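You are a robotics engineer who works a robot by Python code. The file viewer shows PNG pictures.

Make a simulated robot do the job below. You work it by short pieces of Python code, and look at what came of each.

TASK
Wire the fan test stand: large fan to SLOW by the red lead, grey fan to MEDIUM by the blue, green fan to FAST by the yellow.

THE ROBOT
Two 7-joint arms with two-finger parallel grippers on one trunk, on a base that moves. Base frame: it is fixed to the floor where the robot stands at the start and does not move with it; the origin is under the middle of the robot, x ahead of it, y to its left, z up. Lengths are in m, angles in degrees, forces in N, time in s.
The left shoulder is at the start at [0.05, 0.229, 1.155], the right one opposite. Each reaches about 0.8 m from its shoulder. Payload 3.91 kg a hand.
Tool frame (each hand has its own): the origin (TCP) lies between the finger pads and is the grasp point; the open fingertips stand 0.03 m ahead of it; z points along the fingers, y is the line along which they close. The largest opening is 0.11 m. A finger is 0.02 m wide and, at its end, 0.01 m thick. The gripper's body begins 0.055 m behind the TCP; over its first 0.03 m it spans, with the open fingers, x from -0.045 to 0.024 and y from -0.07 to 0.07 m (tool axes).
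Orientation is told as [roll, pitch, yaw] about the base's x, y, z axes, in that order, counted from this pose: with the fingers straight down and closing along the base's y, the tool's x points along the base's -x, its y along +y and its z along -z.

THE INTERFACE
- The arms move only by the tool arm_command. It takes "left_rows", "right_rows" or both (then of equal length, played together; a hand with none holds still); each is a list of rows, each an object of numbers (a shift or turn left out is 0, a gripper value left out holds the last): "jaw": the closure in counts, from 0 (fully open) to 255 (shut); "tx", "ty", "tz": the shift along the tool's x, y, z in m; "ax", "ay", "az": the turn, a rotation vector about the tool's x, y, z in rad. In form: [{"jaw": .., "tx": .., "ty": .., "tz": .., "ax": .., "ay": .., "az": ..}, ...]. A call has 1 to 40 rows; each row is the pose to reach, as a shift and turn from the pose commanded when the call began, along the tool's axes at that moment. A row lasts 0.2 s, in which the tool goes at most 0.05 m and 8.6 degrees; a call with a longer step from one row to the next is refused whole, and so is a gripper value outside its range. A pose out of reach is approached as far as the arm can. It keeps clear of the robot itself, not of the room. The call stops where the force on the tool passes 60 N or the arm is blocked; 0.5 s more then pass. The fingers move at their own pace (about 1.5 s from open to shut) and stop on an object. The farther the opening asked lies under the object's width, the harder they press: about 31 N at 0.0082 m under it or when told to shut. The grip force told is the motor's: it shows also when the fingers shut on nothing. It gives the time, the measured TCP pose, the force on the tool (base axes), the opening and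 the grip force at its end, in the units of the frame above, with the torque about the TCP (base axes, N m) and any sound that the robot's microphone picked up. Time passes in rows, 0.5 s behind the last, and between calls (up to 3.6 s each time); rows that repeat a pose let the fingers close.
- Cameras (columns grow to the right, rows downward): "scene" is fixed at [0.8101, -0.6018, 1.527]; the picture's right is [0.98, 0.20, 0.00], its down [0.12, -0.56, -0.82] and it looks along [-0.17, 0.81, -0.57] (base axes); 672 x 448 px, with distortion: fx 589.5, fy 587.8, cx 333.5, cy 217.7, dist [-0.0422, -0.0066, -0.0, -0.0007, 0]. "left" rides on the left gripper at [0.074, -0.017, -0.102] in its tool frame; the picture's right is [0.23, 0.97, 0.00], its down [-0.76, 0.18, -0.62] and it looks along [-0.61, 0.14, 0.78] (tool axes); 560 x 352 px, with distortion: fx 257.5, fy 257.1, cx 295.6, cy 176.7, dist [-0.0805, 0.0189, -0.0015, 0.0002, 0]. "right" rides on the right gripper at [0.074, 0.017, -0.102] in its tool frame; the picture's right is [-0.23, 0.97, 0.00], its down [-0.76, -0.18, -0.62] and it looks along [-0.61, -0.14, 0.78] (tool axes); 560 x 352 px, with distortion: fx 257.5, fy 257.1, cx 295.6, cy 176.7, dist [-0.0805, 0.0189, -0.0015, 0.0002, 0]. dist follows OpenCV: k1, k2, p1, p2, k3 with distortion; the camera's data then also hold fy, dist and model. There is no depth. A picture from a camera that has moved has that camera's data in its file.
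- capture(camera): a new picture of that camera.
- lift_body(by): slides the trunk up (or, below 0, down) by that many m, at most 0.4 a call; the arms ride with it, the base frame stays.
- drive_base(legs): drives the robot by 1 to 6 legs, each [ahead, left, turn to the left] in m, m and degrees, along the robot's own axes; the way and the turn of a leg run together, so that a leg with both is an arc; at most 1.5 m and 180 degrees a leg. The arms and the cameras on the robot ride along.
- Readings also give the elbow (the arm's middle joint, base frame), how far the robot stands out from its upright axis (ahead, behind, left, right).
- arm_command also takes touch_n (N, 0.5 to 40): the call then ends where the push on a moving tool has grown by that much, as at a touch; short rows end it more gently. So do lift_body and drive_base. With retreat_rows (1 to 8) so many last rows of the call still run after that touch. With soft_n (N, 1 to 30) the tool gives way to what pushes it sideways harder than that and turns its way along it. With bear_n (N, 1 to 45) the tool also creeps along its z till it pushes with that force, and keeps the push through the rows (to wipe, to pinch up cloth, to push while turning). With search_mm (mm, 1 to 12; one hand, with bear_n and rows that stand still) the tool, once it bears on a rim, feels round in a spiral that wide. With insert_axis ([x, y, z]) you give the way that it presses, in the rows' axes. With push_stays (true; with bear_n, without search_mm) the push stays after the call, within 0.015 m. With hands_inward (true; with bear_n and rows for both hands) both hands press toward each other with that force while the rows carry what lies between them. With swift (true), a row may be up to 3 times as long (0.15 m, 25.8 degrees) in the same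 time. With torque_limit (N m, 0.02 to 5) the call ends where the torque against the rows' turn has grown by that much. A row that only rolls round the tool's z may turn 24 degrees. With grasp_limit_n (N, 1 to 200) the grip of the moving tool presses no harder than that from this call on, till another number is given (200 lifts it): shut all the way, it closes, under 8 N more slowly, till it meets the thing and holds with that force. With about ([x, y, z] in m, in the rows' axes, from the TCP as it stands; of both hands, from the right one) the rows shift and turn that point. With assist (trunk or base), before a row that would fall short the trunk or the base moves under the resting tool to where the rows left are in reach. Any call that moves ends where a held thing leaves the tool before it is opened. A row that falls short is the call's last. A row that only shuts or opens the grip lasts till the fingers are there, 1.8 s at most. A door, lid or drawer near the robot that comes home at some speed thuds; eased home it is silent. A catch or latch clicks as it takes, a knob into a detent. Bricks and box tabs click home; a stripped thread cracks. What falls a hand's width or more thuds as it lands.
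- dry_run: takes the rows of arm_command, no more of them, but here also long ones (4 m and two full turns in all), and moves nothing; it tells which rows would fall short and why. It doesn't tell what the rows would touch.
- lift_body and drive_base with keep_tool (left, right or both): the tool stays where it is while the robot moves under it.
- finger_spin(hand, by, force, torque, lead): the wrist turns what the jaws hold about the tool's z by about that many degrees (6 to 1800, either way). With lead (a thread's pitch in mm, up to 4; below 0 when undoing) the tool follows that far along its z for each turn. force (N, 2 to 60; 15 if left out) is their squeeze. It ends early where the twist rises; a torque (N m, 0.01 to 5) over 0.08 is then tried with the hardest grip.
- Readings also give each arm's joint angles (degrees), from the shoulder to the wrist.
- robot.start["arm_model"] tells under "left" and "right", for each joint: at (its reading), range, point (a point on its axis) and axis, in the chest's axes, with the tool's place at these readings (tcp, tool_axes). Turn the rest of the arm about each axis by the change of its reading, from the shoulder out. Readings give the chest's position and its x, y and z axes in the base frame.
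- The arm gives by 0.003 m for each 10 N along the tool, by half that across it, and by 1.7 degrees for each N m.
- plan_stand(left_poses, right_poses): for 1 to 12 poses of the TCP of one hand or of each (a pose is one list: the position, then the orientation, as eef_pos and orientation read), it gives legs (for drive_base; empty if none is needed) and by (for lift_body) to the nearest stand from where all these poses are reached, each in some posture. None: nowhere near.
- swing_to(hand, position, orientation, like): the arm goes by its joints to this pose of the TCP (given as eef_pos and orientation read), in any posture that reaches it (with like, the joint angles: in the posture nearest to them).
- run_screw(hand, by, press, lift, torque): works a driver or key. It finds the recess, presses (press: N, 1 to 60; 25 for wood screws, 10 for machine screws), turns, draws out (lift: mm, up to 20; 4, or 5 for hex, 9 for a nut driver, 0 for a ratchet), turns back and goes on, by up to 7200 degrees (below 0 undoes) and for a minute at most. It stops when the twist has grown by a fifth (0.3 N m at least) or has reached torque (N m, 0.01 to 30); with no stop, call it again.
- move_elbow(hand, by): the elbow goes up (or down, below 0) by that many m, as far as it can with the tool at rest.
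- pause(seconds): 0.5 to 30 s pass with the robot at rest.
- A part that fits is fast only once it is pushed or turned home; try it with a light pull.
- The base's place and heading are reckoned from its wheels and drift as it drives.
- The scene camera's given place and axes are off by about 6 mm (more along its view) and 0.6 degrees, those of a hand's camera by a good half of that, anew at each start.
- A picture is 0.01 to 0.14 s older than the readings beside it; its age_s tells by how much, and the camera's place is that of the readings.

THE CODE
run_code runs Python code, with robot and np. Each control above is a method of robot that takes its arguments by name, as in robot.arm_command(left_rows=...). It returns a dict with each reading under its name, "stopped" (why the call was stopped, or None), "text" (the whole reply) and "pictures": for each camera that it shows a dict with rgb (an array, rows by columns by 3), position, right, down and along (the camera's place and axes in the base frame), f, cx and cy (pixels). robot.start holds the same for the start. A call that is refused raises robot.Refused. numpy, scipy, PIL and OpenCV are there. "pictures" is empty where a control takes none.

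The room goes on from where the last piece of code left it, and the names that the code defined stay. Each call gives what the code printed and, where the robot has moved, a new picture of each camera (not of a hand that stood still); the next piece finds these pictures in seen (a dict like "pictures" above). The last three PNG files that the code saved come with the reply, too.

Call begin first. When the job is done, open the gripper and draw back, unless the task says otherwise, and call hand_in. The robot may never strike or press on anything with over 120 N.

Request:
begin()

```text
The code runs in /workdir/runs/start0.
time: 0.0
left_eef_pos: [0.3964, 0.3017, 1.1943]
left_orientation: [0.0, 0.0, 0.0]
left_force: [0.2, 0.3, -0.7]
left_ft_torque: [0.0, 0.01, -0.03]
left_opening: 0.1101
left_finger_force: 0.1
left_joint angles: [-20.4, 131.4, 39.9, 100.2, -49.9, 94.0, -146.5]
left_elbow: [0.1405, 0.4525, 1.3492]
right_eef_pos: [0.4081, -0.0866, 1.1414]
right_orientation: [0.0, 0.0, -0.1]
right_force: [0.2, -0.5, 0.4]
right_ft_torque: [-0.02, -0.01, 0.0]
right_opening: 0.1103
right_finger_force: 0.0
right_joint angles: [120.8, 28.9, -95.5, 99.7, -61.9, 94.9, -109.3]
right_elbow: [0.2917, -0.3611, 1.2984]
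trunk travel left (down, up): [-0.375, 0.128]
robot x, y, heading: [0.0005, 0.0014, 0.3]
stands out: [0.453, 0.295, 0.528, 0.421]
chest position: [-0.0002, 0.0011, 1.1549]
chest axes: [[1.0, 0.0, 0.0], [0.0, 1.0, 0.0], [0.0, 0.0, 1.0]]
at 0 s; pictures: scene, right, left
```

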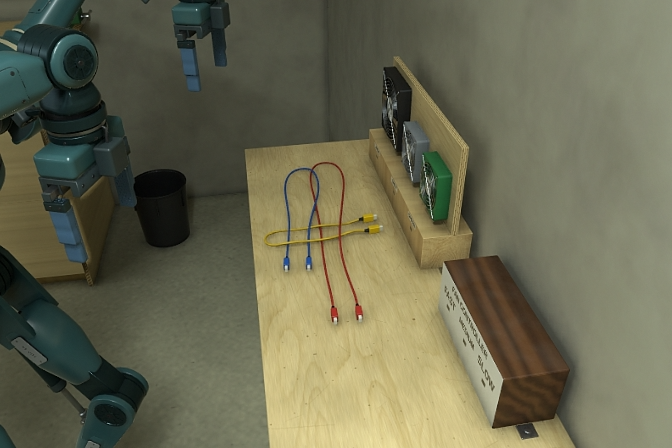

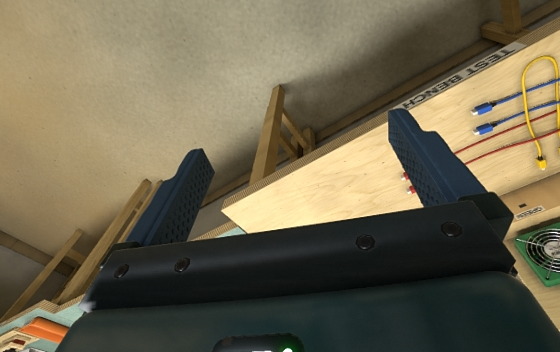

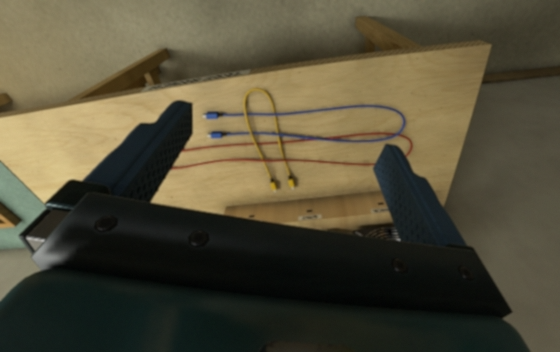

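```python
import cv2
from PIL import Image
s=robot.start
for k,v in s.items():
    if k!='pictures': print(k, v)
for c,p in s['pictures'].items():
    print(c,{k:v for k,v in p.items() if k!='rgb'})
def save(im,name,scale=1,box=None):
    if isinstance(im,dict): im=im['rgb']
    im=np.asarray(im)
    if box is not None: im=im[box[1]:box[3],box[0]:box[2]]
    if scale!=1: im=cv2.resize(im,None,fx=scale,fy=scale,interpolation=cv2.INTER_CUBIC)
    Image.fromarray(im).save(name)
save(s['pictures']['scene'],'a.png',4,(240,40,480,280))
save(s['pictures']['scene'],'b.png',4,(320,240,600,448))
print([m for m in dir(robot) if not m.startswith('_')])
```

```text
stopped None
text time: 0.0
left_eef_pos: [0.3964, 0.3017, 1.1943]
left_orientation: [0.0, 0.0, 0.0]
left_force: [0.2, 0.3, -0.7]
left_ft_torque: [0.0, 0.01, -0.03]
left_opening: 0.1101
left_finger_force: 0.1
left_joint angles: [-20.4, 131.4, 39.9, 100.2, -49.9, 94.0, -146.5]
left_elbow: [0.1405, 0.4525, 1.3492]
right_eef_pos: [0.4081, -0.0866, 1.1414]
right_orientation: [0.0, 0.0, -0.1]
right_force: [0.2, -0.5, 0.4]
right_ft_torque: [-0.02, -0.01, 0.0]
right_opening: 0.1103
right_finger_force: 0.0
right_joint angles: [120.8, 28.9, -95.5, 99.7, -61.9, 94.9, -109.3]
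right_elbow: [0.2917, -0.3611, 1.2984]
trunk travel left (down, up): [-0.375, 0.128]
robot x, y, heading: [0.0005, 0.0014, 0.3]
stands out: [0.453, 0.295, 0.528, 0.421]
chest position: [-0.0002, 0.0011, 1.1549]
chest axes: [[1.0, 0.0, 0.0], [0.0, 1.0, 0.0], [0.0, 0.0, 1.0]]
time 0.0
left_eef_pos [0.3964, 0.3017, 1.1943]
left_orientation [0.0, 0.0, 0.0]
left_force [0.2, 0.3, -0.7]
left_ft_torque [0.0, 0.01, -0.03]
left_opening 0.1101
left_finger_force 0.1
left_joint angles [-20.4, 131.4, 39.9, 100.2, -49.9, 94.0, -146.5]
left_elbow [0.1405, 0.4525, 1.3492]
right_eef_pos [0.4081, -0.0866, 1.1414]
right_orientation [0.0, 0.0, -0.1]
right_force [0.2, -0.5, 0.4]
right_ft_torque [-0.02, -0.01, 0.0]
right_opening 0.1103
right_finger_force 0.0
right_joint angles [120.8, 28.9, -95.5, 99.7, -61.9, 94.9, -109.3]
right_elbow [0.2917, -0.3611, 1.2984]
trunk travel left (down, up) [-0.375, 0.128]
robot x, y, heading [0.0005, 0.0014, 0.3]
stands out [0.453, 0.295, 0.528, 0.421]
chest position [-0.0002, 0.0011, 1.1549]
chest axes [[1.0, 0.0, 0.0], [0.0, 1.0, 0.0], [0.0, 0.0, 1.0]]
arm_model {'left': {'at': [-20.45, 131.39, 39.87, 100.24, -49.94, 93.97, -146.49], 'range': [[-66.0, 170.0], [-23.0, 147.0], [-147.0, 147.0], [2.0, 144.0], [-164.0, 164.0], [-115.0, 115.0], [-172.0, 172.0]], 'point': [[0.05, 0.1646, 0.0], [0.05, 0.229, 0.0], [0.0715, 0.2988, 0.0576], [0.1393, 0.4531, 0.1957], [0.2269, 0.4135, 0.2152], [0.3966, 0.3012, 0.2294], [0.3966, 0.3012, 0.1744]], 'axis': [[0.0, -1.0, 0.0], [0.937, 0.0, -0.3493], [-0.231, -0.7502, -0.6195], [0.3995, 0.5075, -0.7634], [-0.8319, 0.5505, -0.0694], [0.5519, 0.8339, 0.0002], [-0.0002, -0.0001, 1.0]], 'slides': [False, False, False, False, False, False, False], 'tcp': [0.3967, 0.3012, 0.0394], 'tool_axes': [[-1.0, -0.0002, -0.0002], [-0.0002,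 1.0, 0.0001], [0.0002, 0.0001, -1.0]]}, 'right': {'at': [120.77, 28.91, -95.52, 99.67, -61.95, 94.9, -109.25], 'range': [[-66.0, 170.0], [-23.0, 147.0], [-147.0, 147.0], [2.0, 144.0], [-164.0, 164.0], [-115.0, 115.0], [-172.0, 172.0]], 'point': [[0.05, -0.1646, 0.0], [0.05, -0.229, 0.0], [0.12, -0.274, 0.0416], [0.2924, -0.3614, 0.1421], [0.3405, -0.2778, 0.1597], [0.4077, -0.086, 0.1772], [0.4078, -0.086, 0.1222]], 'axis': [[0.0, -1.0, 0.0], [0.5115, 0.0, -0.8593], [0.7522, -0.4834, 0.4478], [-0.4692, 0.0843, 0.8791], [0.3297, 0.9402, 0.0859], [-0.9436, 0.331, -0.0004], [0.0005, 0.0003, -1.0]], 'slides': [False, False, False, False, False, False, False], 'tcp': [0.4078, -0.0859, -0.0128], 'tool_axes': [[-1.0, 0.0013, -0.0005], [0.0013, 1.0, 0.0003], [0.0005, 0.0003, -1.0]]}}
scene {'position': array([ 0.8101, -0.6018,  1.527 ]), 'right': array([0.9793, 0.2026, 0.    ]), 'down': array([ 0.1152, -0.5568, -0.8226]), 'along': array([-0.1666,  0.8056, -0.5686]), 'f': 589.5, 'cx': 333.5, 'cy': 217.7, 'fy': 587.8, 'dist': array([-0.0422, -0.0066, -0.    , -0.0007,  0.    ]), 'model': 'radial', 'age_s': 0.065}
right {'position': array([ 0.3331, -0.0684,  1.2441]), 'right': array([2.284e-01, 9.736e-01, 5.000e-04]), 'down': array([ 0.7611, -0.1788,  0.6235]), 'along': array([ 0.6071, -0.1421, -0.7818]), 'f': 257.5, 'cx': 295.6, 'cy': 176.7, 'fy': 257.1, 'dist': array([-0.0805,  0.0189, -0.0015,  0.0002,  0.    ]), 'model': 'radial', 'age_s': 0.019}
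left {'position': array([0.3232, 0.2841, 1.2969]), 'right': array([-0.2273,  0.9738,  0.0021]), 'down': array([0.7626, 0.1767, 0.6222]), 'along': array([ 0.6055,  0.1431, -0.7828]), 'f': 257.5, 'cx': 295.6, 'cy': 176.7, 'fy': 257.1, 'dist': array([-0.0805,  0.0189, -0.0015,  0.0002,  0.    ]), 'model': 'radial', 'age_s': 0.026}
['Refused', 'start']
at 0 s; pictures: a.png, b.png
```

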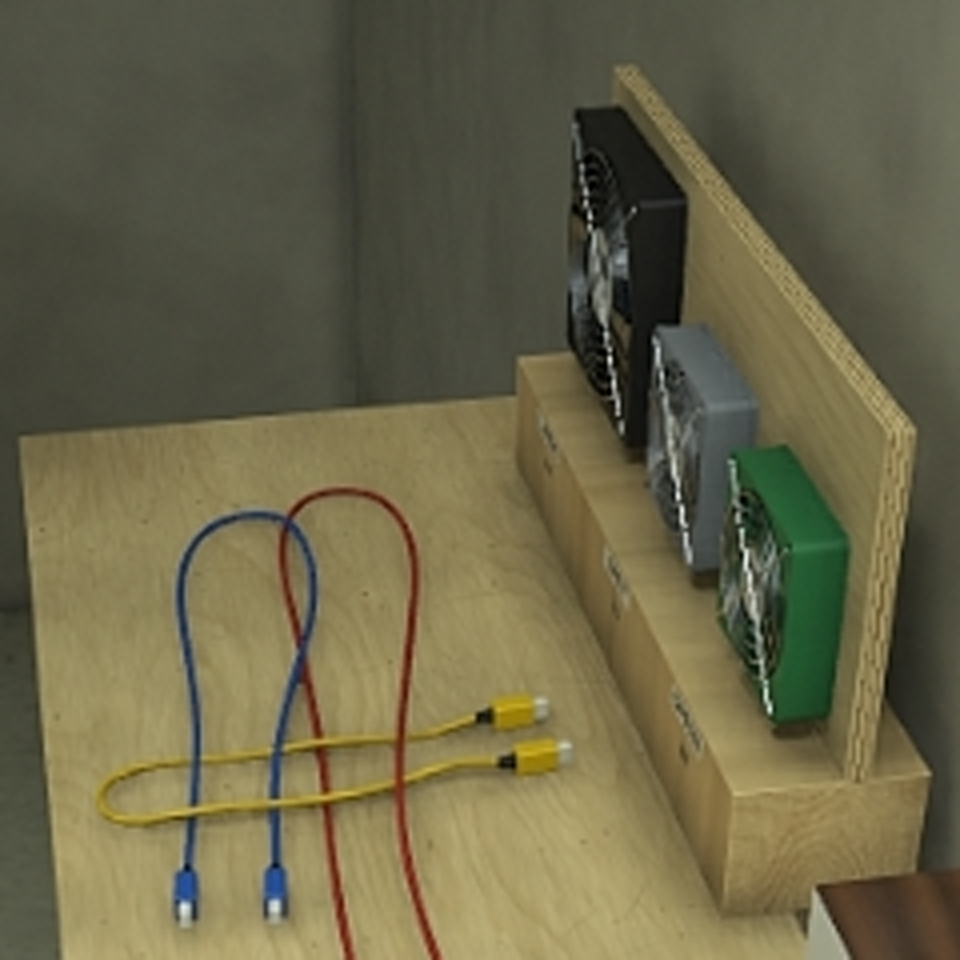

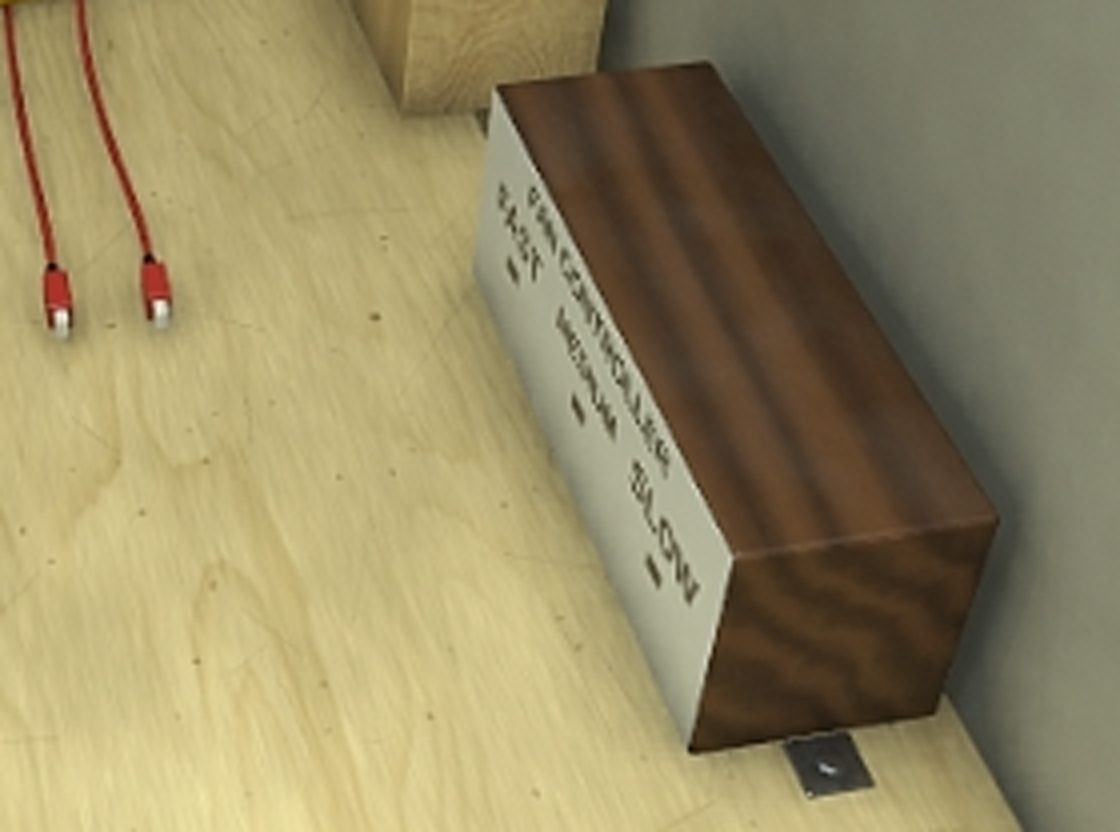

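```python
from scipy.spatial.transform import Rotation as Rot
np.set_printoptions(precision=4,suppress=True,linewidth=160)
R0=np.diag([-1.,1,-1])
def o2R(o): return Rot.from_euler('xyz',o,degrees=True).as_matrix()@R0
def R2o(R): return Rot.from_matrix(R@R0.T).as_euler('xyz',degrees=True)
def Kof(p): return np.array([[p['f'],0,p['cx']],[0,p.get('fy',p['f']),p['cy']],[0,0,1.]])
def Rc(p): return np.array([p['right'],p['down'],p['along']]).T
def ray(p,uv):
    n=cv2.undistortPointsIter(np.array([[uv]],float),Kof(p),np.array(p['dist'],float),None,None,(3,100,1e-10))[0,0]
    d=Rc(p)@np.array([n[0],n[1],1]); return np.array(p['position'],float),d/np.linalg.norm(d)
def proj(p,X):
    X=np.atleast_2d(np.array(X,float)); Xc=(X-p['position'])@Rc(p)
    uv,_=cv2.projectPoints(Xc,np.zeros(3),np.zeros(3),Kof(p),np.array(p['dist'],float)); return uv[:,0].squeeze()
def tri(*obs):
    A=np.zeros((3,3));b=np.zeros(3)
    for p,uv in obs:
        o,d=ray(p,uv);M=np.eye(3)-np.outer(d,d);A+=M;b+=M@o
    X=np.linalg.solve(A,b)
    return X,[np.round(proj(p,X)-uv,1) for p,uv in obs]
def onz(p,uv,z):
    o,d=ray(p,uv);return o+d*(z-o[2])/d[2]
def onplane(p,uv,P,n):
    o,d=ray(p,uv);return o+d*np.dot(P-o,n)/np.dot(d,n)
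S0,L0,Rr0=[s['pictures'][k] for k in('scene','left','right')]
print(tri((S0,(286.3,263)),(L0,(212,115)),(Rr0,(484,108))))
print(tri((S0,(308.7,262)),(L0,(216,134.5)),(Rr0,(485,128))))
print(tri((S0,(368.5,218)),(L0,(292.5,182))))
print(tri((S0,(374,229.5)),(L0,(274,185)),(Rr0,(542,163))))
print(tri((S0,(245,149)),(L0,(491,42))))
save(L0,'a.png',3,(150,20,520,260));save(Rr0,'b.png',4,(360,20,560,300))
```

```text
(array([0.5578, 0.1854, 0.8631]), [array([-1.8, -1.4]), array([1.7, 2.7]), array([-3.8, -0.7])])
(array([0.5967, 0.1947, 0.8638]), [array([-1.8, -1.1]), array([1.7, 2.4]), array([-3.5, -0.6])])
(array([0.6818, 0.362 , 0.8554]), [array([-0.2,  0.2]), array([0.1, 0.3])])
(array([0.6984, 0.3241, 0.8623]), [array([-0.2, -2.4]), array([0.4, 1.9]), array([-4.2, -2.4])])
(array([0.3263, 0.6298, 0.8319]), [array([-1.4,  0.8]), array([0.4, 2.5])])
at 0 s; pictures: a.png, b.png
```

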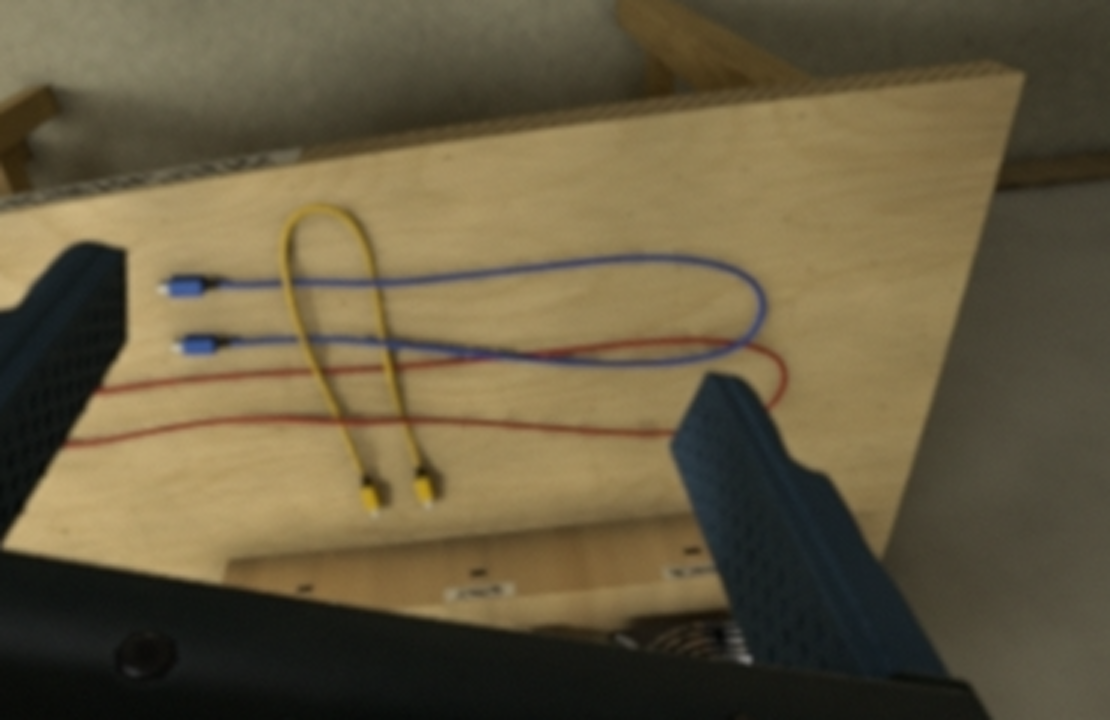

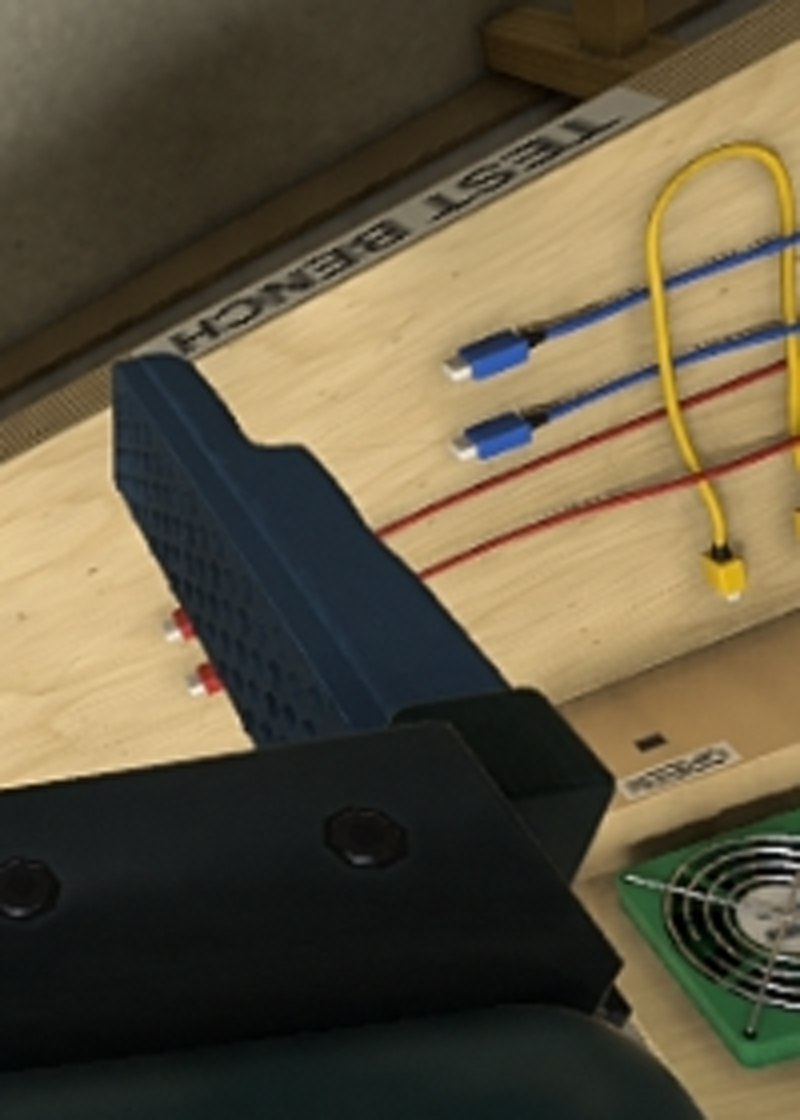

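```python
def ortho(p,z,xr,yr,res=0.001,grid=0.1,name=None):
    # image: up=+x, left=+y
    xs=np.arange(xr[1],xr[0],-res);ys=np.arange(yr[1],yr[0],-res)
    X,Y=np.meshgrid(xs,ys,indexing='ij')
    P=np.stack([X.ravel(),Y.ravel(),np.full(X.size,z)],1)
    uv=proj(p,P).reshape(X.shape+(2,)).astype(np.float32)
    im=cv2.remap(p['rgb'],uv[...,0],uv[...,1],cv2.INTER_CUBIC)
    im=np.ascontiguousarray(im)
    if grid:
        for x in np.arange(np.ceil(xr[0]/grid)*grid,xr[1],grid):
            r=int(round((xr[1]-x)/res));cv2.line(im,(0,r),(im.shape[1],r),(0,255,255),1);cv2.putText(im,'%.2f'%x,(2,r-2),0,0.4,(255,255,255))
        for y in np.arange(np.ceil(yr[0]/grid)*grid,yr[1],grid):
            c=int(round((yr[1]-y)/res));cv2.line(im,(c,0),(c,im.shape[0]),(0,255,255),1);cv2.putText(im,'%.2f'%y,(c+2,12),0,0.4,(255,255,255))
    if name: save(im,name)
    return im
ortho(S0,0.85,(0.3,1.1),(-0.3,0.85),name='a.png');
for n,uv in dict(tl=(245,149),bl=(270,447),st_near=(421,268),st_far=(369.5,155),c_far=(438.5,308),c_near=(493,427.5),c_nb=(555,418)).items(): print(n,onz(S0,uv,0.85))
```

```text
tl [0.341  0.6026 0.85  ]
bl [ 0.6374 -0.1729  0.85  ]
st_near [0.7983 0.2329 0.85  ]
st_far [0.6425 0.6337 0.85  ]
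c_far [0.8355 0.1343 0.85  ]
c_near [ 0.9216 -0.0849  0.85  ]
c_nb [ 1.0053 -0.0532  0.85  ]
at 0 s; pictures: a.png
```

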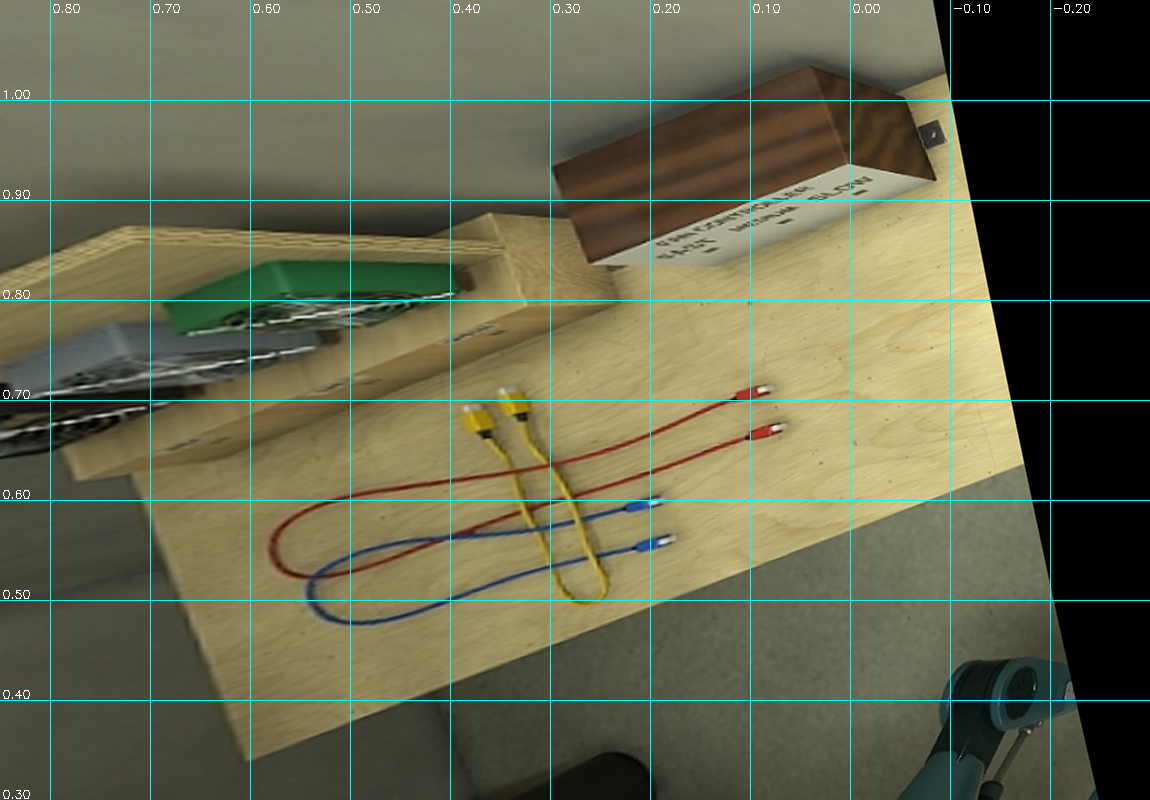

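```python
print('knee',onplane(S0,(148,385),np.array([0,0.05,0]),np.array([0,1.,0])),onplane(S0,(112,415),np.array([0,-0.07,0]),np.array([0,1.,0])))
print('bin',onz(S0,(168,240),0),'desk',onz(S0,(88,285),0),'wall',onz(S0,(220,195),0))
last=dict(s)
def upd(r):
    global last
    last.update({k:v for k,v in r.items() if k!='pictures'}); return r
r=upd(robot.drive_base(legs=[[0,0,20.7],[0.13,0.08,0]]))
print(r['text'])
```

```text
knee [0.3127 0.05   0.6256] [ 0.3181 -0.07    0.6917]
bin [-0.3046  1.2497  0.    ] desk [-0.4882  0.9088  0.    ] wall [-0.2135  1.64    0.    ]
time: 2.8
left_eef_pos: [0.3537, 0.5476, 1.194]
left_orientation: [0.0, 0.0, 21.1]
left_force: [0.0, 0.6, -0.9]
left_ft_torque: [-0.04, 0.04, -0.02]
left_opening: 0.1101
left_finger_force: 0.0
left_joint angles: [-20.4, 131.4, 39.9, 100.3, -50.0, 94.0, -146.5]
left_elbow: [0.0569, 0.5986, 1.35]
right_eef_pos: [0.5061, 0.1919, 1.1417]
right_orientation: [-0.1, -0.1, 21.1]
right_force: [0.6, 0.4, -0.2]
right_ft_torque: [0.0, -0.03, -0.01]
right_opening: 0.1103
right_finger_force: 0.1
right_joint angles: [120.8, 28.9, -95.5, 99.7, -61.9, 94.9, -109.2]
right_elbow: [0.4959, -0.1082, 1.2979]
trunk travel left (down, up): [-0.375, 0.128]
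robot x, y, heading: [0.0937, 0.1262, 21.1]
stands out: [0.453, 0.295, 0.528, 0.421]
chest position: [0.0933, 0.1239, 1.155]
chest axes: [[0.9328, 0.3604, -0.0003], [-0.3604, 0.9328, -0.0004], [0.0002, 0.0004, 1.0]]
at 3 s; pictures: scene, right, left
```

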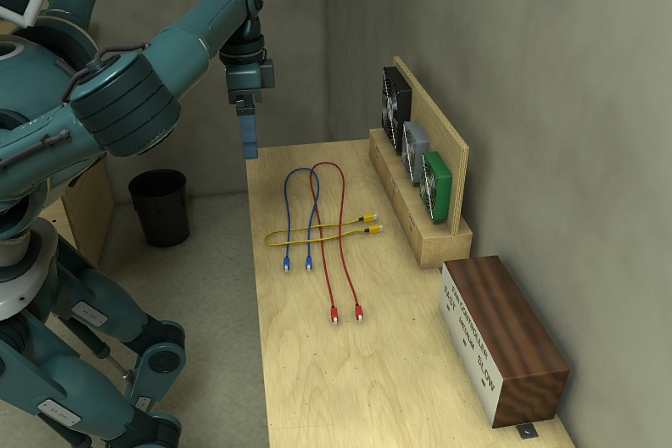

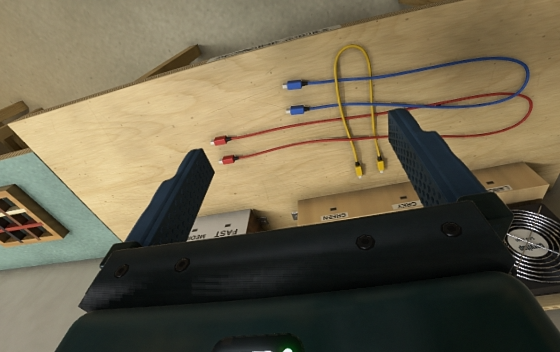

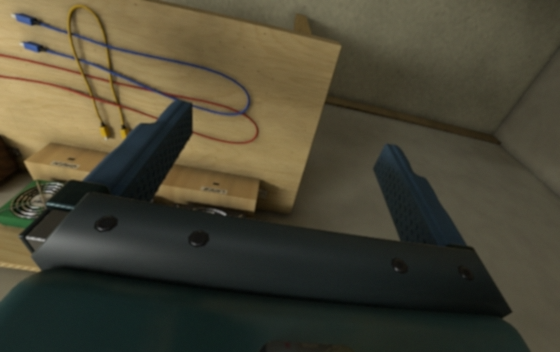

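```python
YAW=21.0
B=Rot.from_euler('z',YAW,degrees=True).as_matrix()   # bench axes u,v,z
def W(p): return B@np.array(p,float)
def U(p): return np.array(p,float)@B
def RB(tilt=0,yaw=0,roll=0):
    # tilt: fingers lean forward (+u); yaw rel. bench
    return B@Rot.from_euler('z',yaw,degrees=True).as_matrix()@Rot.from_euler('x',roll,degrees=True).as_matrix()@Rot.from_euler('y',-tilt,degrees=True).as_matrix()@R0
def pose(h): return np.array(last[h+'_eef_pos'],float),o2R(last[h+'_orientation'])
def mkrows(h,wps,step=0.03,ang=6,jaw=None,hold=0):
    p0,Ra=pose(h);rows=[];pp,Rp=p0,Ra
    for p,R in wps:
        if R is None:R=Rp
        p=np.array(p,float)
        rv=Rot.from_matrix(Rp.T@R).as_rotvec()
        n=int(max(1,np.ceil(np.linalg.norm(p-pp)/step),np.ceil(np.degrees(np.linalg.norm(rv))/ang)))
        for i in range(1,n+1):
            pi=pp+(p-pp)*i/n;Ri=Rp@Rot.from_rotvec(rv*i/n).as_matrix()
            t=Ra.T@(pi-p0);a=Rot.from_matrix(Ra.T@Ri).as_rotvec()
            row=dict(tx=t[0],ty=t[1],tz=t[2],ax=a[0],ay=a[1],az=a[2])
            row={k:float(v) for k,v in row.items()}
            if jaw is not None: row['jaw']=jaw
            rows.append(row)
        pp,Rp=p,R
    rows+= [dict(rows[-1]) for _ in range(hold)]
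    return rows
def status(h,r=None):
    p,R=pose(h)
    print(h,'t',last['time'],'uvz',U(p),'o',np.array(last[h+'_orientation'])-[0,0,YAW],'F',np.round(U(last[h+'_force']),1),'T',np.round(U(last[h+'_ft_torque']),2),'open',last[h+'_opening'],'ff',last[h+'_finger_force'],'q',last[h+'_joint angles'])
    if r is not None:
        if r['stopped']: print('STOPPED',r['stopped'])
        known=('time:','left_','right_','trunk travel','robot x','stands out','chest ')
        for l in r['text'].split('\n'):
            if l.strip() and not l.startswith(known): print('  >>',l)
def move(h,wps,step=0.03,ang=6,jaw=None,hold=1,quiet=False,**kw):
    rows=mkrows(h,wps,step,ang,jaw,hold)
    assert len(rows)<=40,len(rows)
    r=upd(robot.arm_command(**{h+'_rows':rows},**kw))
    if not quiet or r['stopped']: status(h,r)
    return r
def go(h,uvz,R=None,**kw): return move(h,[(W(uvz),R)],**kw)
def dry(h,wps):
    r=robot.dry_run(**{h+'_rows':mkrows(h,wps,0.04,8)[-40:]}); print(r['text'])
def cap(c):
    r=robot.capture(camera=c); return r['pictures'][c]
status('right');status('left')
dry('right',[(W([0.64,-0.06,0.94]),RB())])
r=go('right',[0.64,-0.06,0.94],RB())
print(r['pictures'].keys())
P1=cap('right');save(P1,'a.png',2)
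```

```text
right t 2.8 uvz [ 0.5413 -0.0022  1.1417] o [-0.1 -0.1  0.1] F [ 0.7  0.2 -0.2] T [-0.01 -0.03 -0.01] open 0.1103 ff 0.1 q [120.8, 28.9, -95.5, 99.7, -61.9, 94.9, -109.2]
left t 2.8 uvz [0.5264 0.3845 1.194 ] o [0.  0.  0.1] F [ 0.2  0.6 -0.9] T [-0.02  0.05 -0.02] open 0.1101 ff 0.0 q [-20.4, 131.4, 39.9, 100.3, -50.0, 94.0, -146.5]
every row is in reach
right t 4.9 uvz [ 0.6391 -0.0594  0.9403] o [-0.1 -0.1  0.1] F [-0.4  0.6 -0.1] T [-0.01 -0.02  0.05] open 0.1103 ff 0.0 q [99.4, 31.1, -108.2, 88.4, -81.3, 77.0, -124.9]
  >> right joints allow a turn about the tool's z of: [310.0, -40.0]
dict_keys([])
at 5 s; pictures: scene, right, a.png
```

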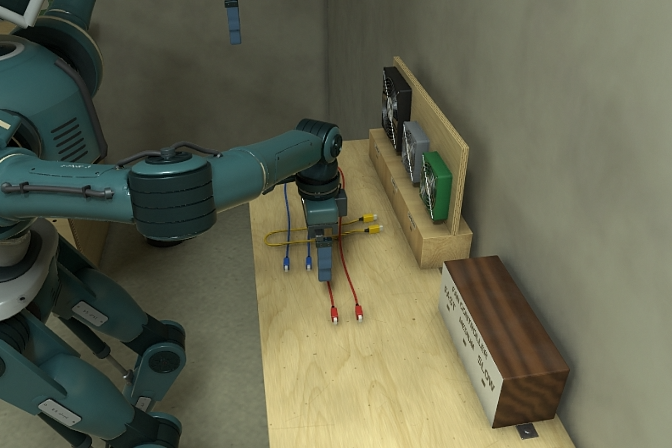

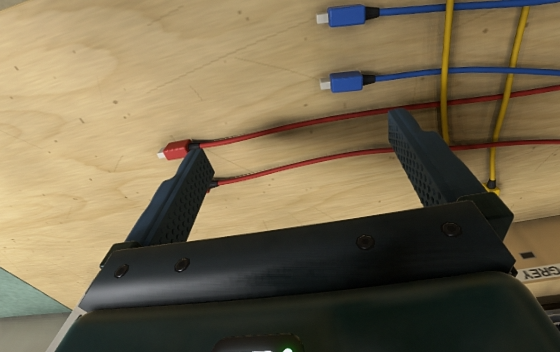

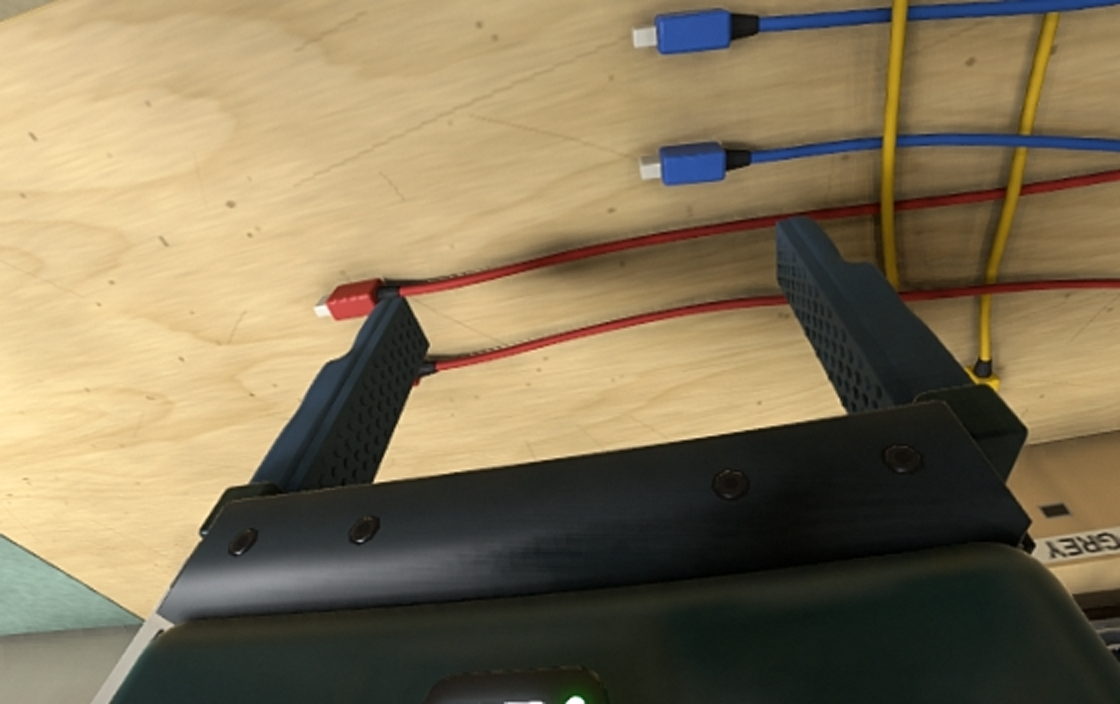

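```python
shots=[]
def shot(h='right'):
    p=cap(h);p=dict(p);p['tcp'],p['R']=pose(h);p['hand']=h;shots.append(p);return p
shot()
for uvz,R in [([0.66,0.05,0.94],RB()),([0.66,0.16,0.95],RB()),([0.70,0.14,0.95],RB(25)),([0.72,0.0,0.94],RB(25))]:
    dry('right',[(W(uvz),R)])
    go('right',uvz,R);shot()
save(shots[1],'a.png',2);save(shots[2],'b.png',2);save(shots[3],'c.png',2)
```

```text
every row is in reach
right t 6.3 uvz [0.6592 0.0502 0.9396] o [-0.1  0.   0. ] F [0.6 0.2 0. ] T [-0.02  0.01 -0.04] open 0.1103 ff 0.2 q [96.3, 12.0, -105.0, 72.2, -79.7, 79.1, -121.5]
  >> right joints allow a turn about the tool's z of: [310.0, -50.0]
every row is in reach
right t 7.6 uvz [0.6604 0.1585 0.9524] o [ 0.3  0.3 -0.2] F [ 0.  -0.8 -1.1] T [0.   0.01 0.03] open 0.1103 ff 0.1 q [94.5, -7.9, -102.2, 51.0, -78.0, 82.8, -122.1]
  >> right joints allow a turn about the tool's z of: [300.0, -50.0]
every row is in reach
right t 8.9 uvz [0.6998 0.1398 0.9493] o [  0.1 -25.1  -0.1] F [ 0.1 -0.5  0. ] T [-0.02  0.01 -0.01] open 0.1103 ff 0.0 q [100.5, -2.0, -112.6, 69.3, -96.8, 64.6, -104.1]
  >> right joints allow a turn about the tool's z of: [280.0, -60.0]
every row is in reach
right t 10.5 uvz [0.7199 0.0011 0.94  ] o [  0.1 -24.9   0. ] F [-0.6  0.   0.3] T [ 0.01 -0.   -0.02] open 0.1103 ff 0.0 q [102.0, 19.5, -115.7, 83.1, -100.1, 59.1, -110.7]
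  >> right joints allow a turn about the tool's z of: [290.0, -60.0]
at 10 s; pictures: scene, right, a.png, b.png, c.png
```

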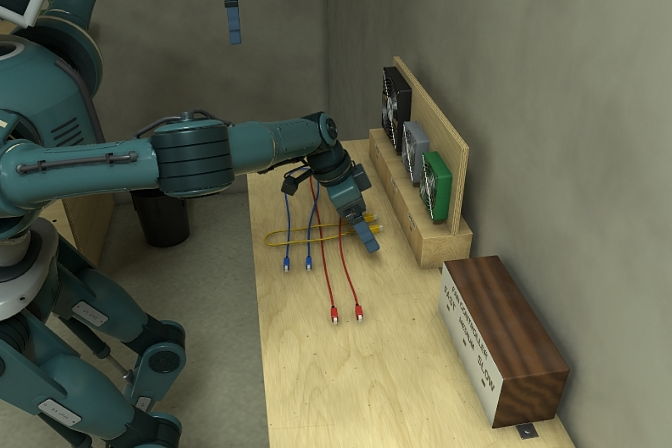

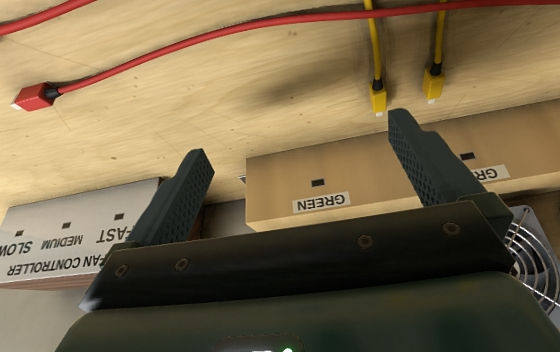

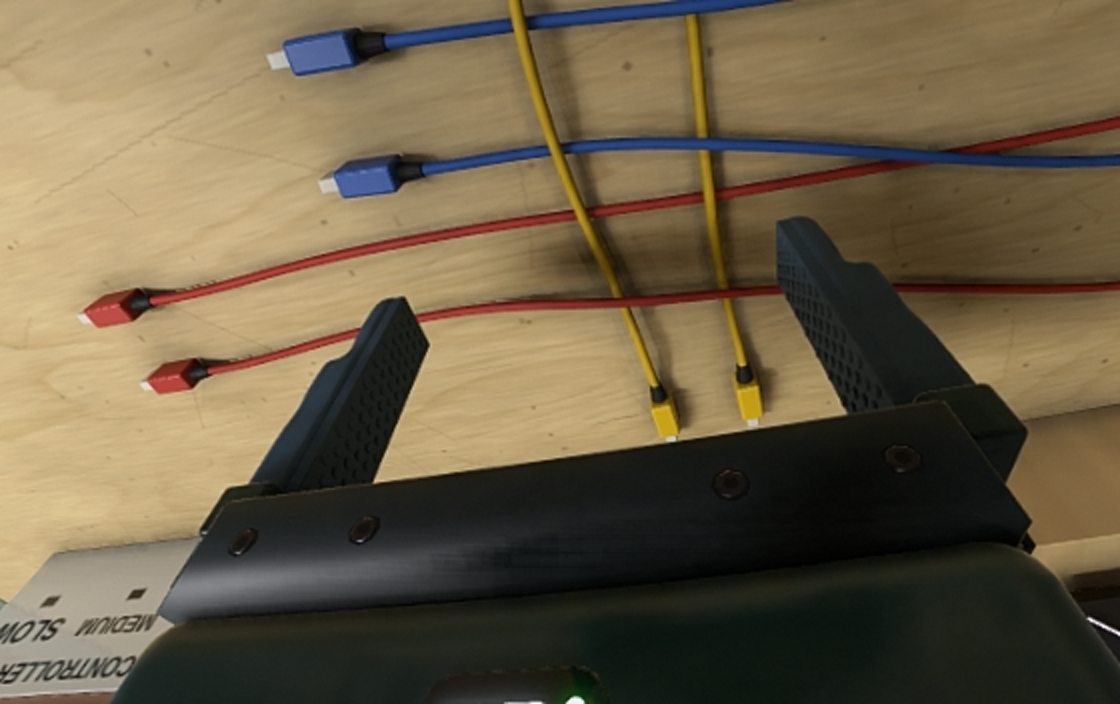

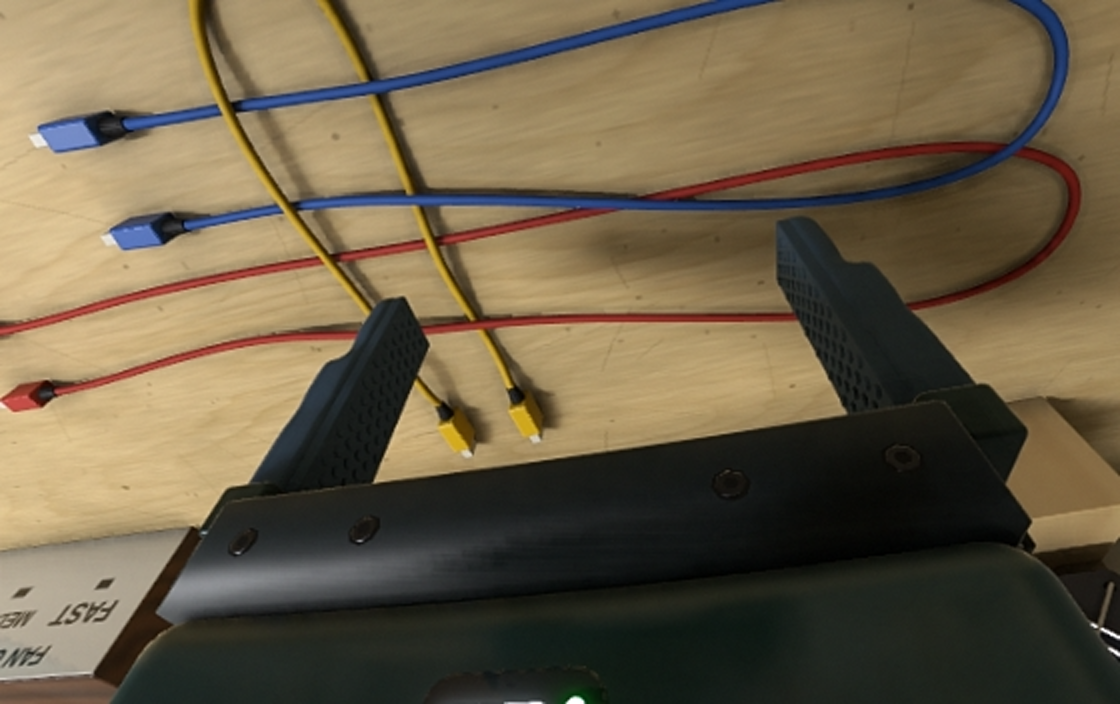

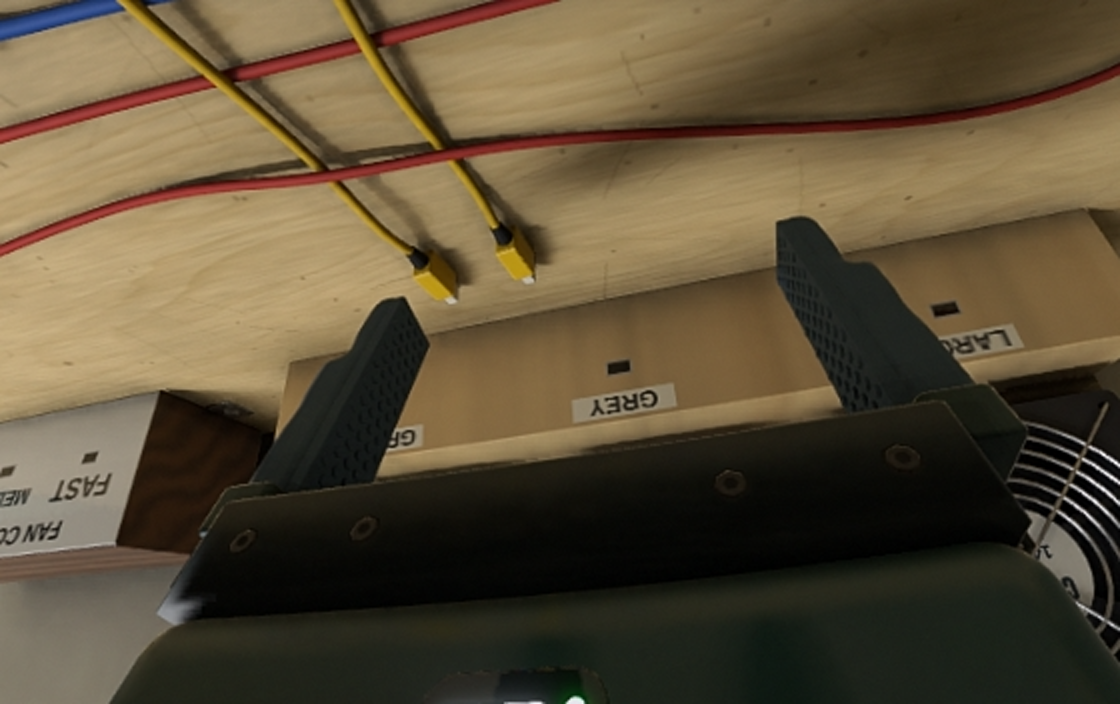

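```python
for uvz,R in [([0.76,0.0,0.91],RB(40)),([0.76,-0.22,0.92],RB(40)),([0.76,-0.32,0.92],RB(35)),([0.70,-0.26,0.93],RB(15)),([0.72,-0.17,0.915],RB(0))]:
    go('right',uvz,R);shot()
save(shots[5],'a.png',2);save(shots[6],'b.png',2);save(shots[9],'c.png',2)
```

```text
right t 11.6 uvz [ 0.7619 -0.0007  0.9112] o [ -0.4 -40.2   0.2] F [ 0.  -0.5 -0.2] T [-0.02 -0.02 -0.01] open 0.1103 ff 0.1 q [98.8, 16.9, -122.0, 81.2, -122.1, 49.7, -94.6]
  >> right joints allow a turn about the tool's z of: [310.0, -90.0]
right t 13.8 uvz [ 0.7588 -0.2211  0.9185] o [  0.4 -40.   -0.2] F [ 0.1 -0.4 -0.2] T [ 0.02 -0.01  0.01] open 0.1103 ff 0.0 q [98.8, 48.4, -120.2, 86.9, -118.9, 38.4, -121.1]
  >> right joints allow a turn about the tool's z of: [350.0, -60.0]
right t 15.0 uvz [ 0.7599 -0.3186  0.9188] o [ -0.2 -34.8   0.2] F [ 0.2 -0.2 -0.2] T [-0.   -0.03 -0.02] open 0.1103 ff 0.0 q [100.3, 54.1, -121.5, 75.8, -95.0, 37.0, -151.5]
  >> right joints allow a turn about the tool's z of: [320.0, -20.0]
right t 16.3 uvz [ 0.7004 -0.2595  0.9312] o [ -0.1 -15.2   0.2] F [-0.4  1.  -0.3] T [ 0.    0.   -0.02] open 0.1103 ff 0.0 q [105.4, 50.7, -121.4, 82.7, -85.6, 59.2, -149.3]
  >> right joints allow a turn about the tool's z of: [320.0, -20.0]
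right t 17.8 uvz [ 0.7194 -0.1698  0.9163] o [ 0.2  0.2 -0.3] F [ 0.9 -0.2 -0.2] T [-0.02  0.01 -0.04] open 0.1103 ff 0.0 q [97.9, 30.7, -116.6, 62.5, -72.8, 73.6, -151.9]
  >> right joints allow a turn about the tool's z of: [330.0, -20.0]
at 18 s; pictures: scene, right, a.png, b.png, c.png
```

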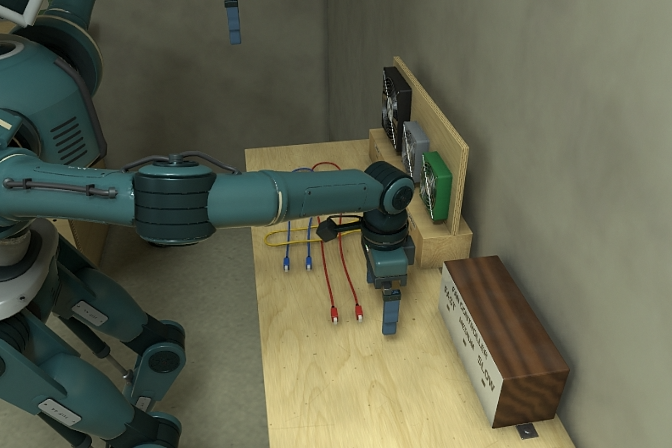

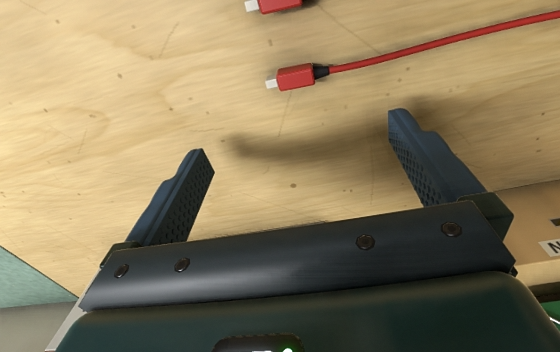

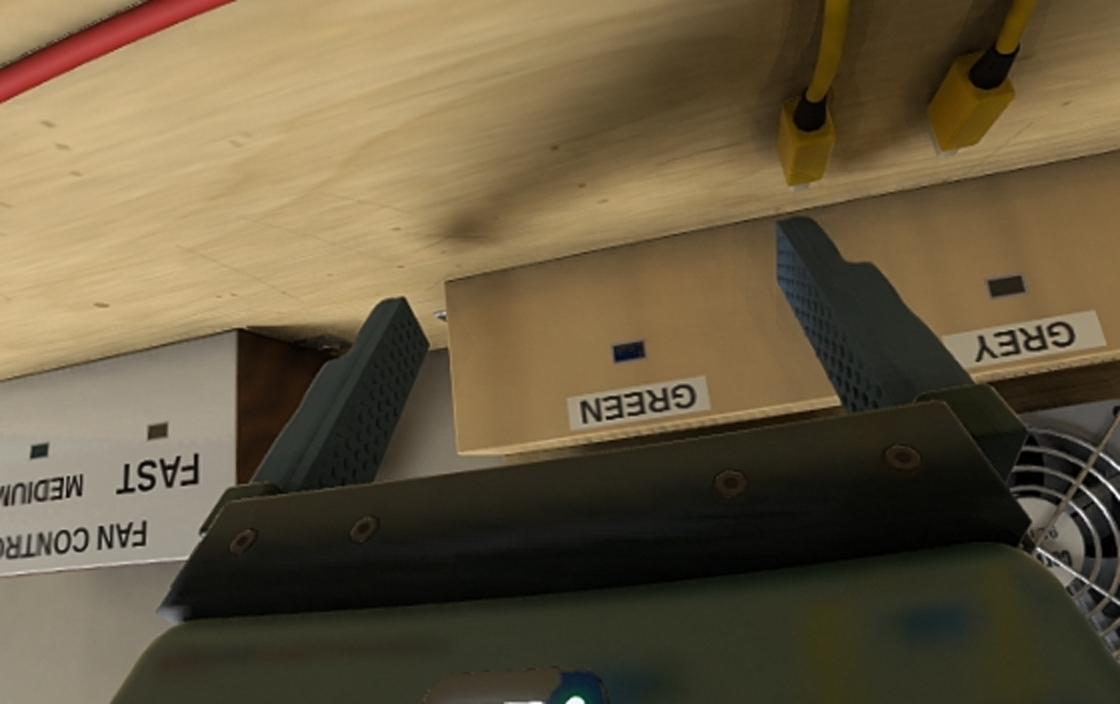

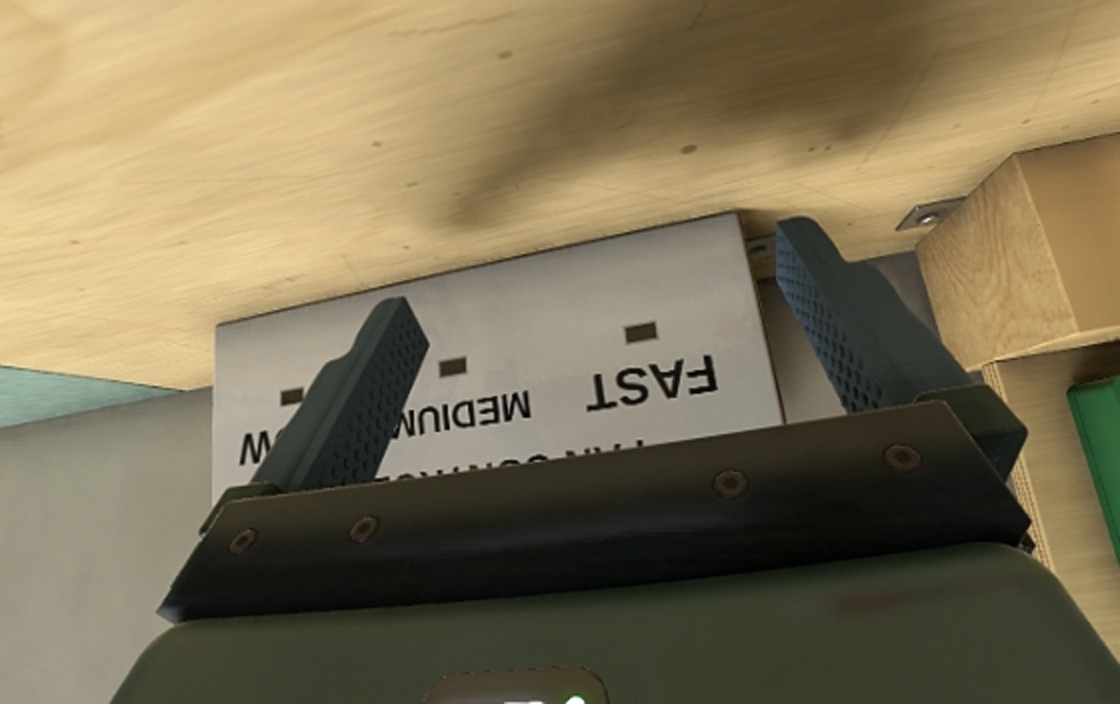

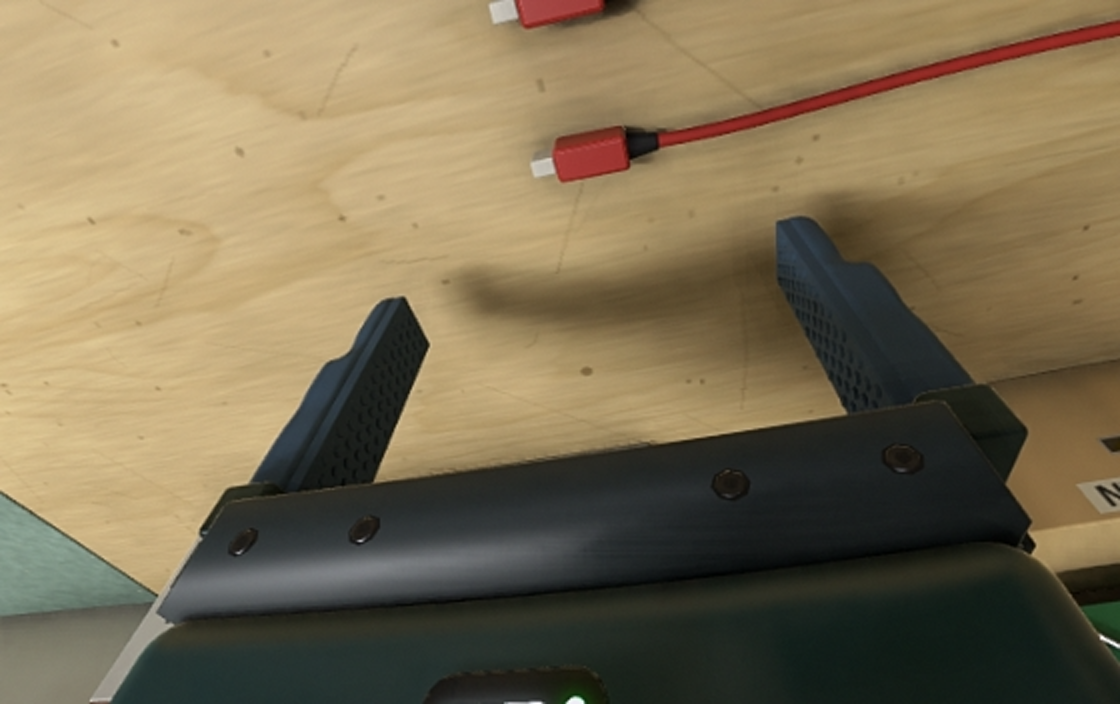

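```python
def crop(p,c,w=30,h=None,scale=8):
    im=p['rgb'] if isinstance(p,dict) else p
    h=h or w
    M=np.array([[scale,0,-(c[0]-w)*scale+ (scale-1)/2],[0,scale,-(c[1]-h)*scale+(scale-1)/2]],float)
    return cv2.warpAffine(im,M,(2*w*scale,2*h*scale),flags=cv2.INTER_CUBIC)
def sheet(ims,name,cols=3):
    hh=max(i.shape[0] for i in ims);ww=max(i.shape[1] for i in ims)
    rows=(len(ims)+cols-1)//cols
    o=np.zeros((rows*hh,cols*ww,3),np.uint8)
    for k,i in enumerate(ims): o[k//cols*hh:k//cols*hh+i.shape[0],k%cols*ww:k%cols*ww+i.shape[1]]=i
    save(o,name)
sheet([crop(shots[9],(292,78),32,24,7),crop(shots[0],(342,82),32,24,7),crop(shots[0],(180,150),32,24,7),crop(shots[5],(403,68),32,24,7),crop(shots[5],(484,52),32,24,7),crop(shots[4],(32,97),32,24,7),crop(shots[5],(314,176),32,24,7),crop(shots[6],(320,166),32,24,7),crop(shots[1],(182,90),32,24,7)],'a.png')
save(shots[7],'b.png',2);save(shots[8],'c.png',2)
```

```text
at 18 s; pictures: a.png, b.png, c.png
```

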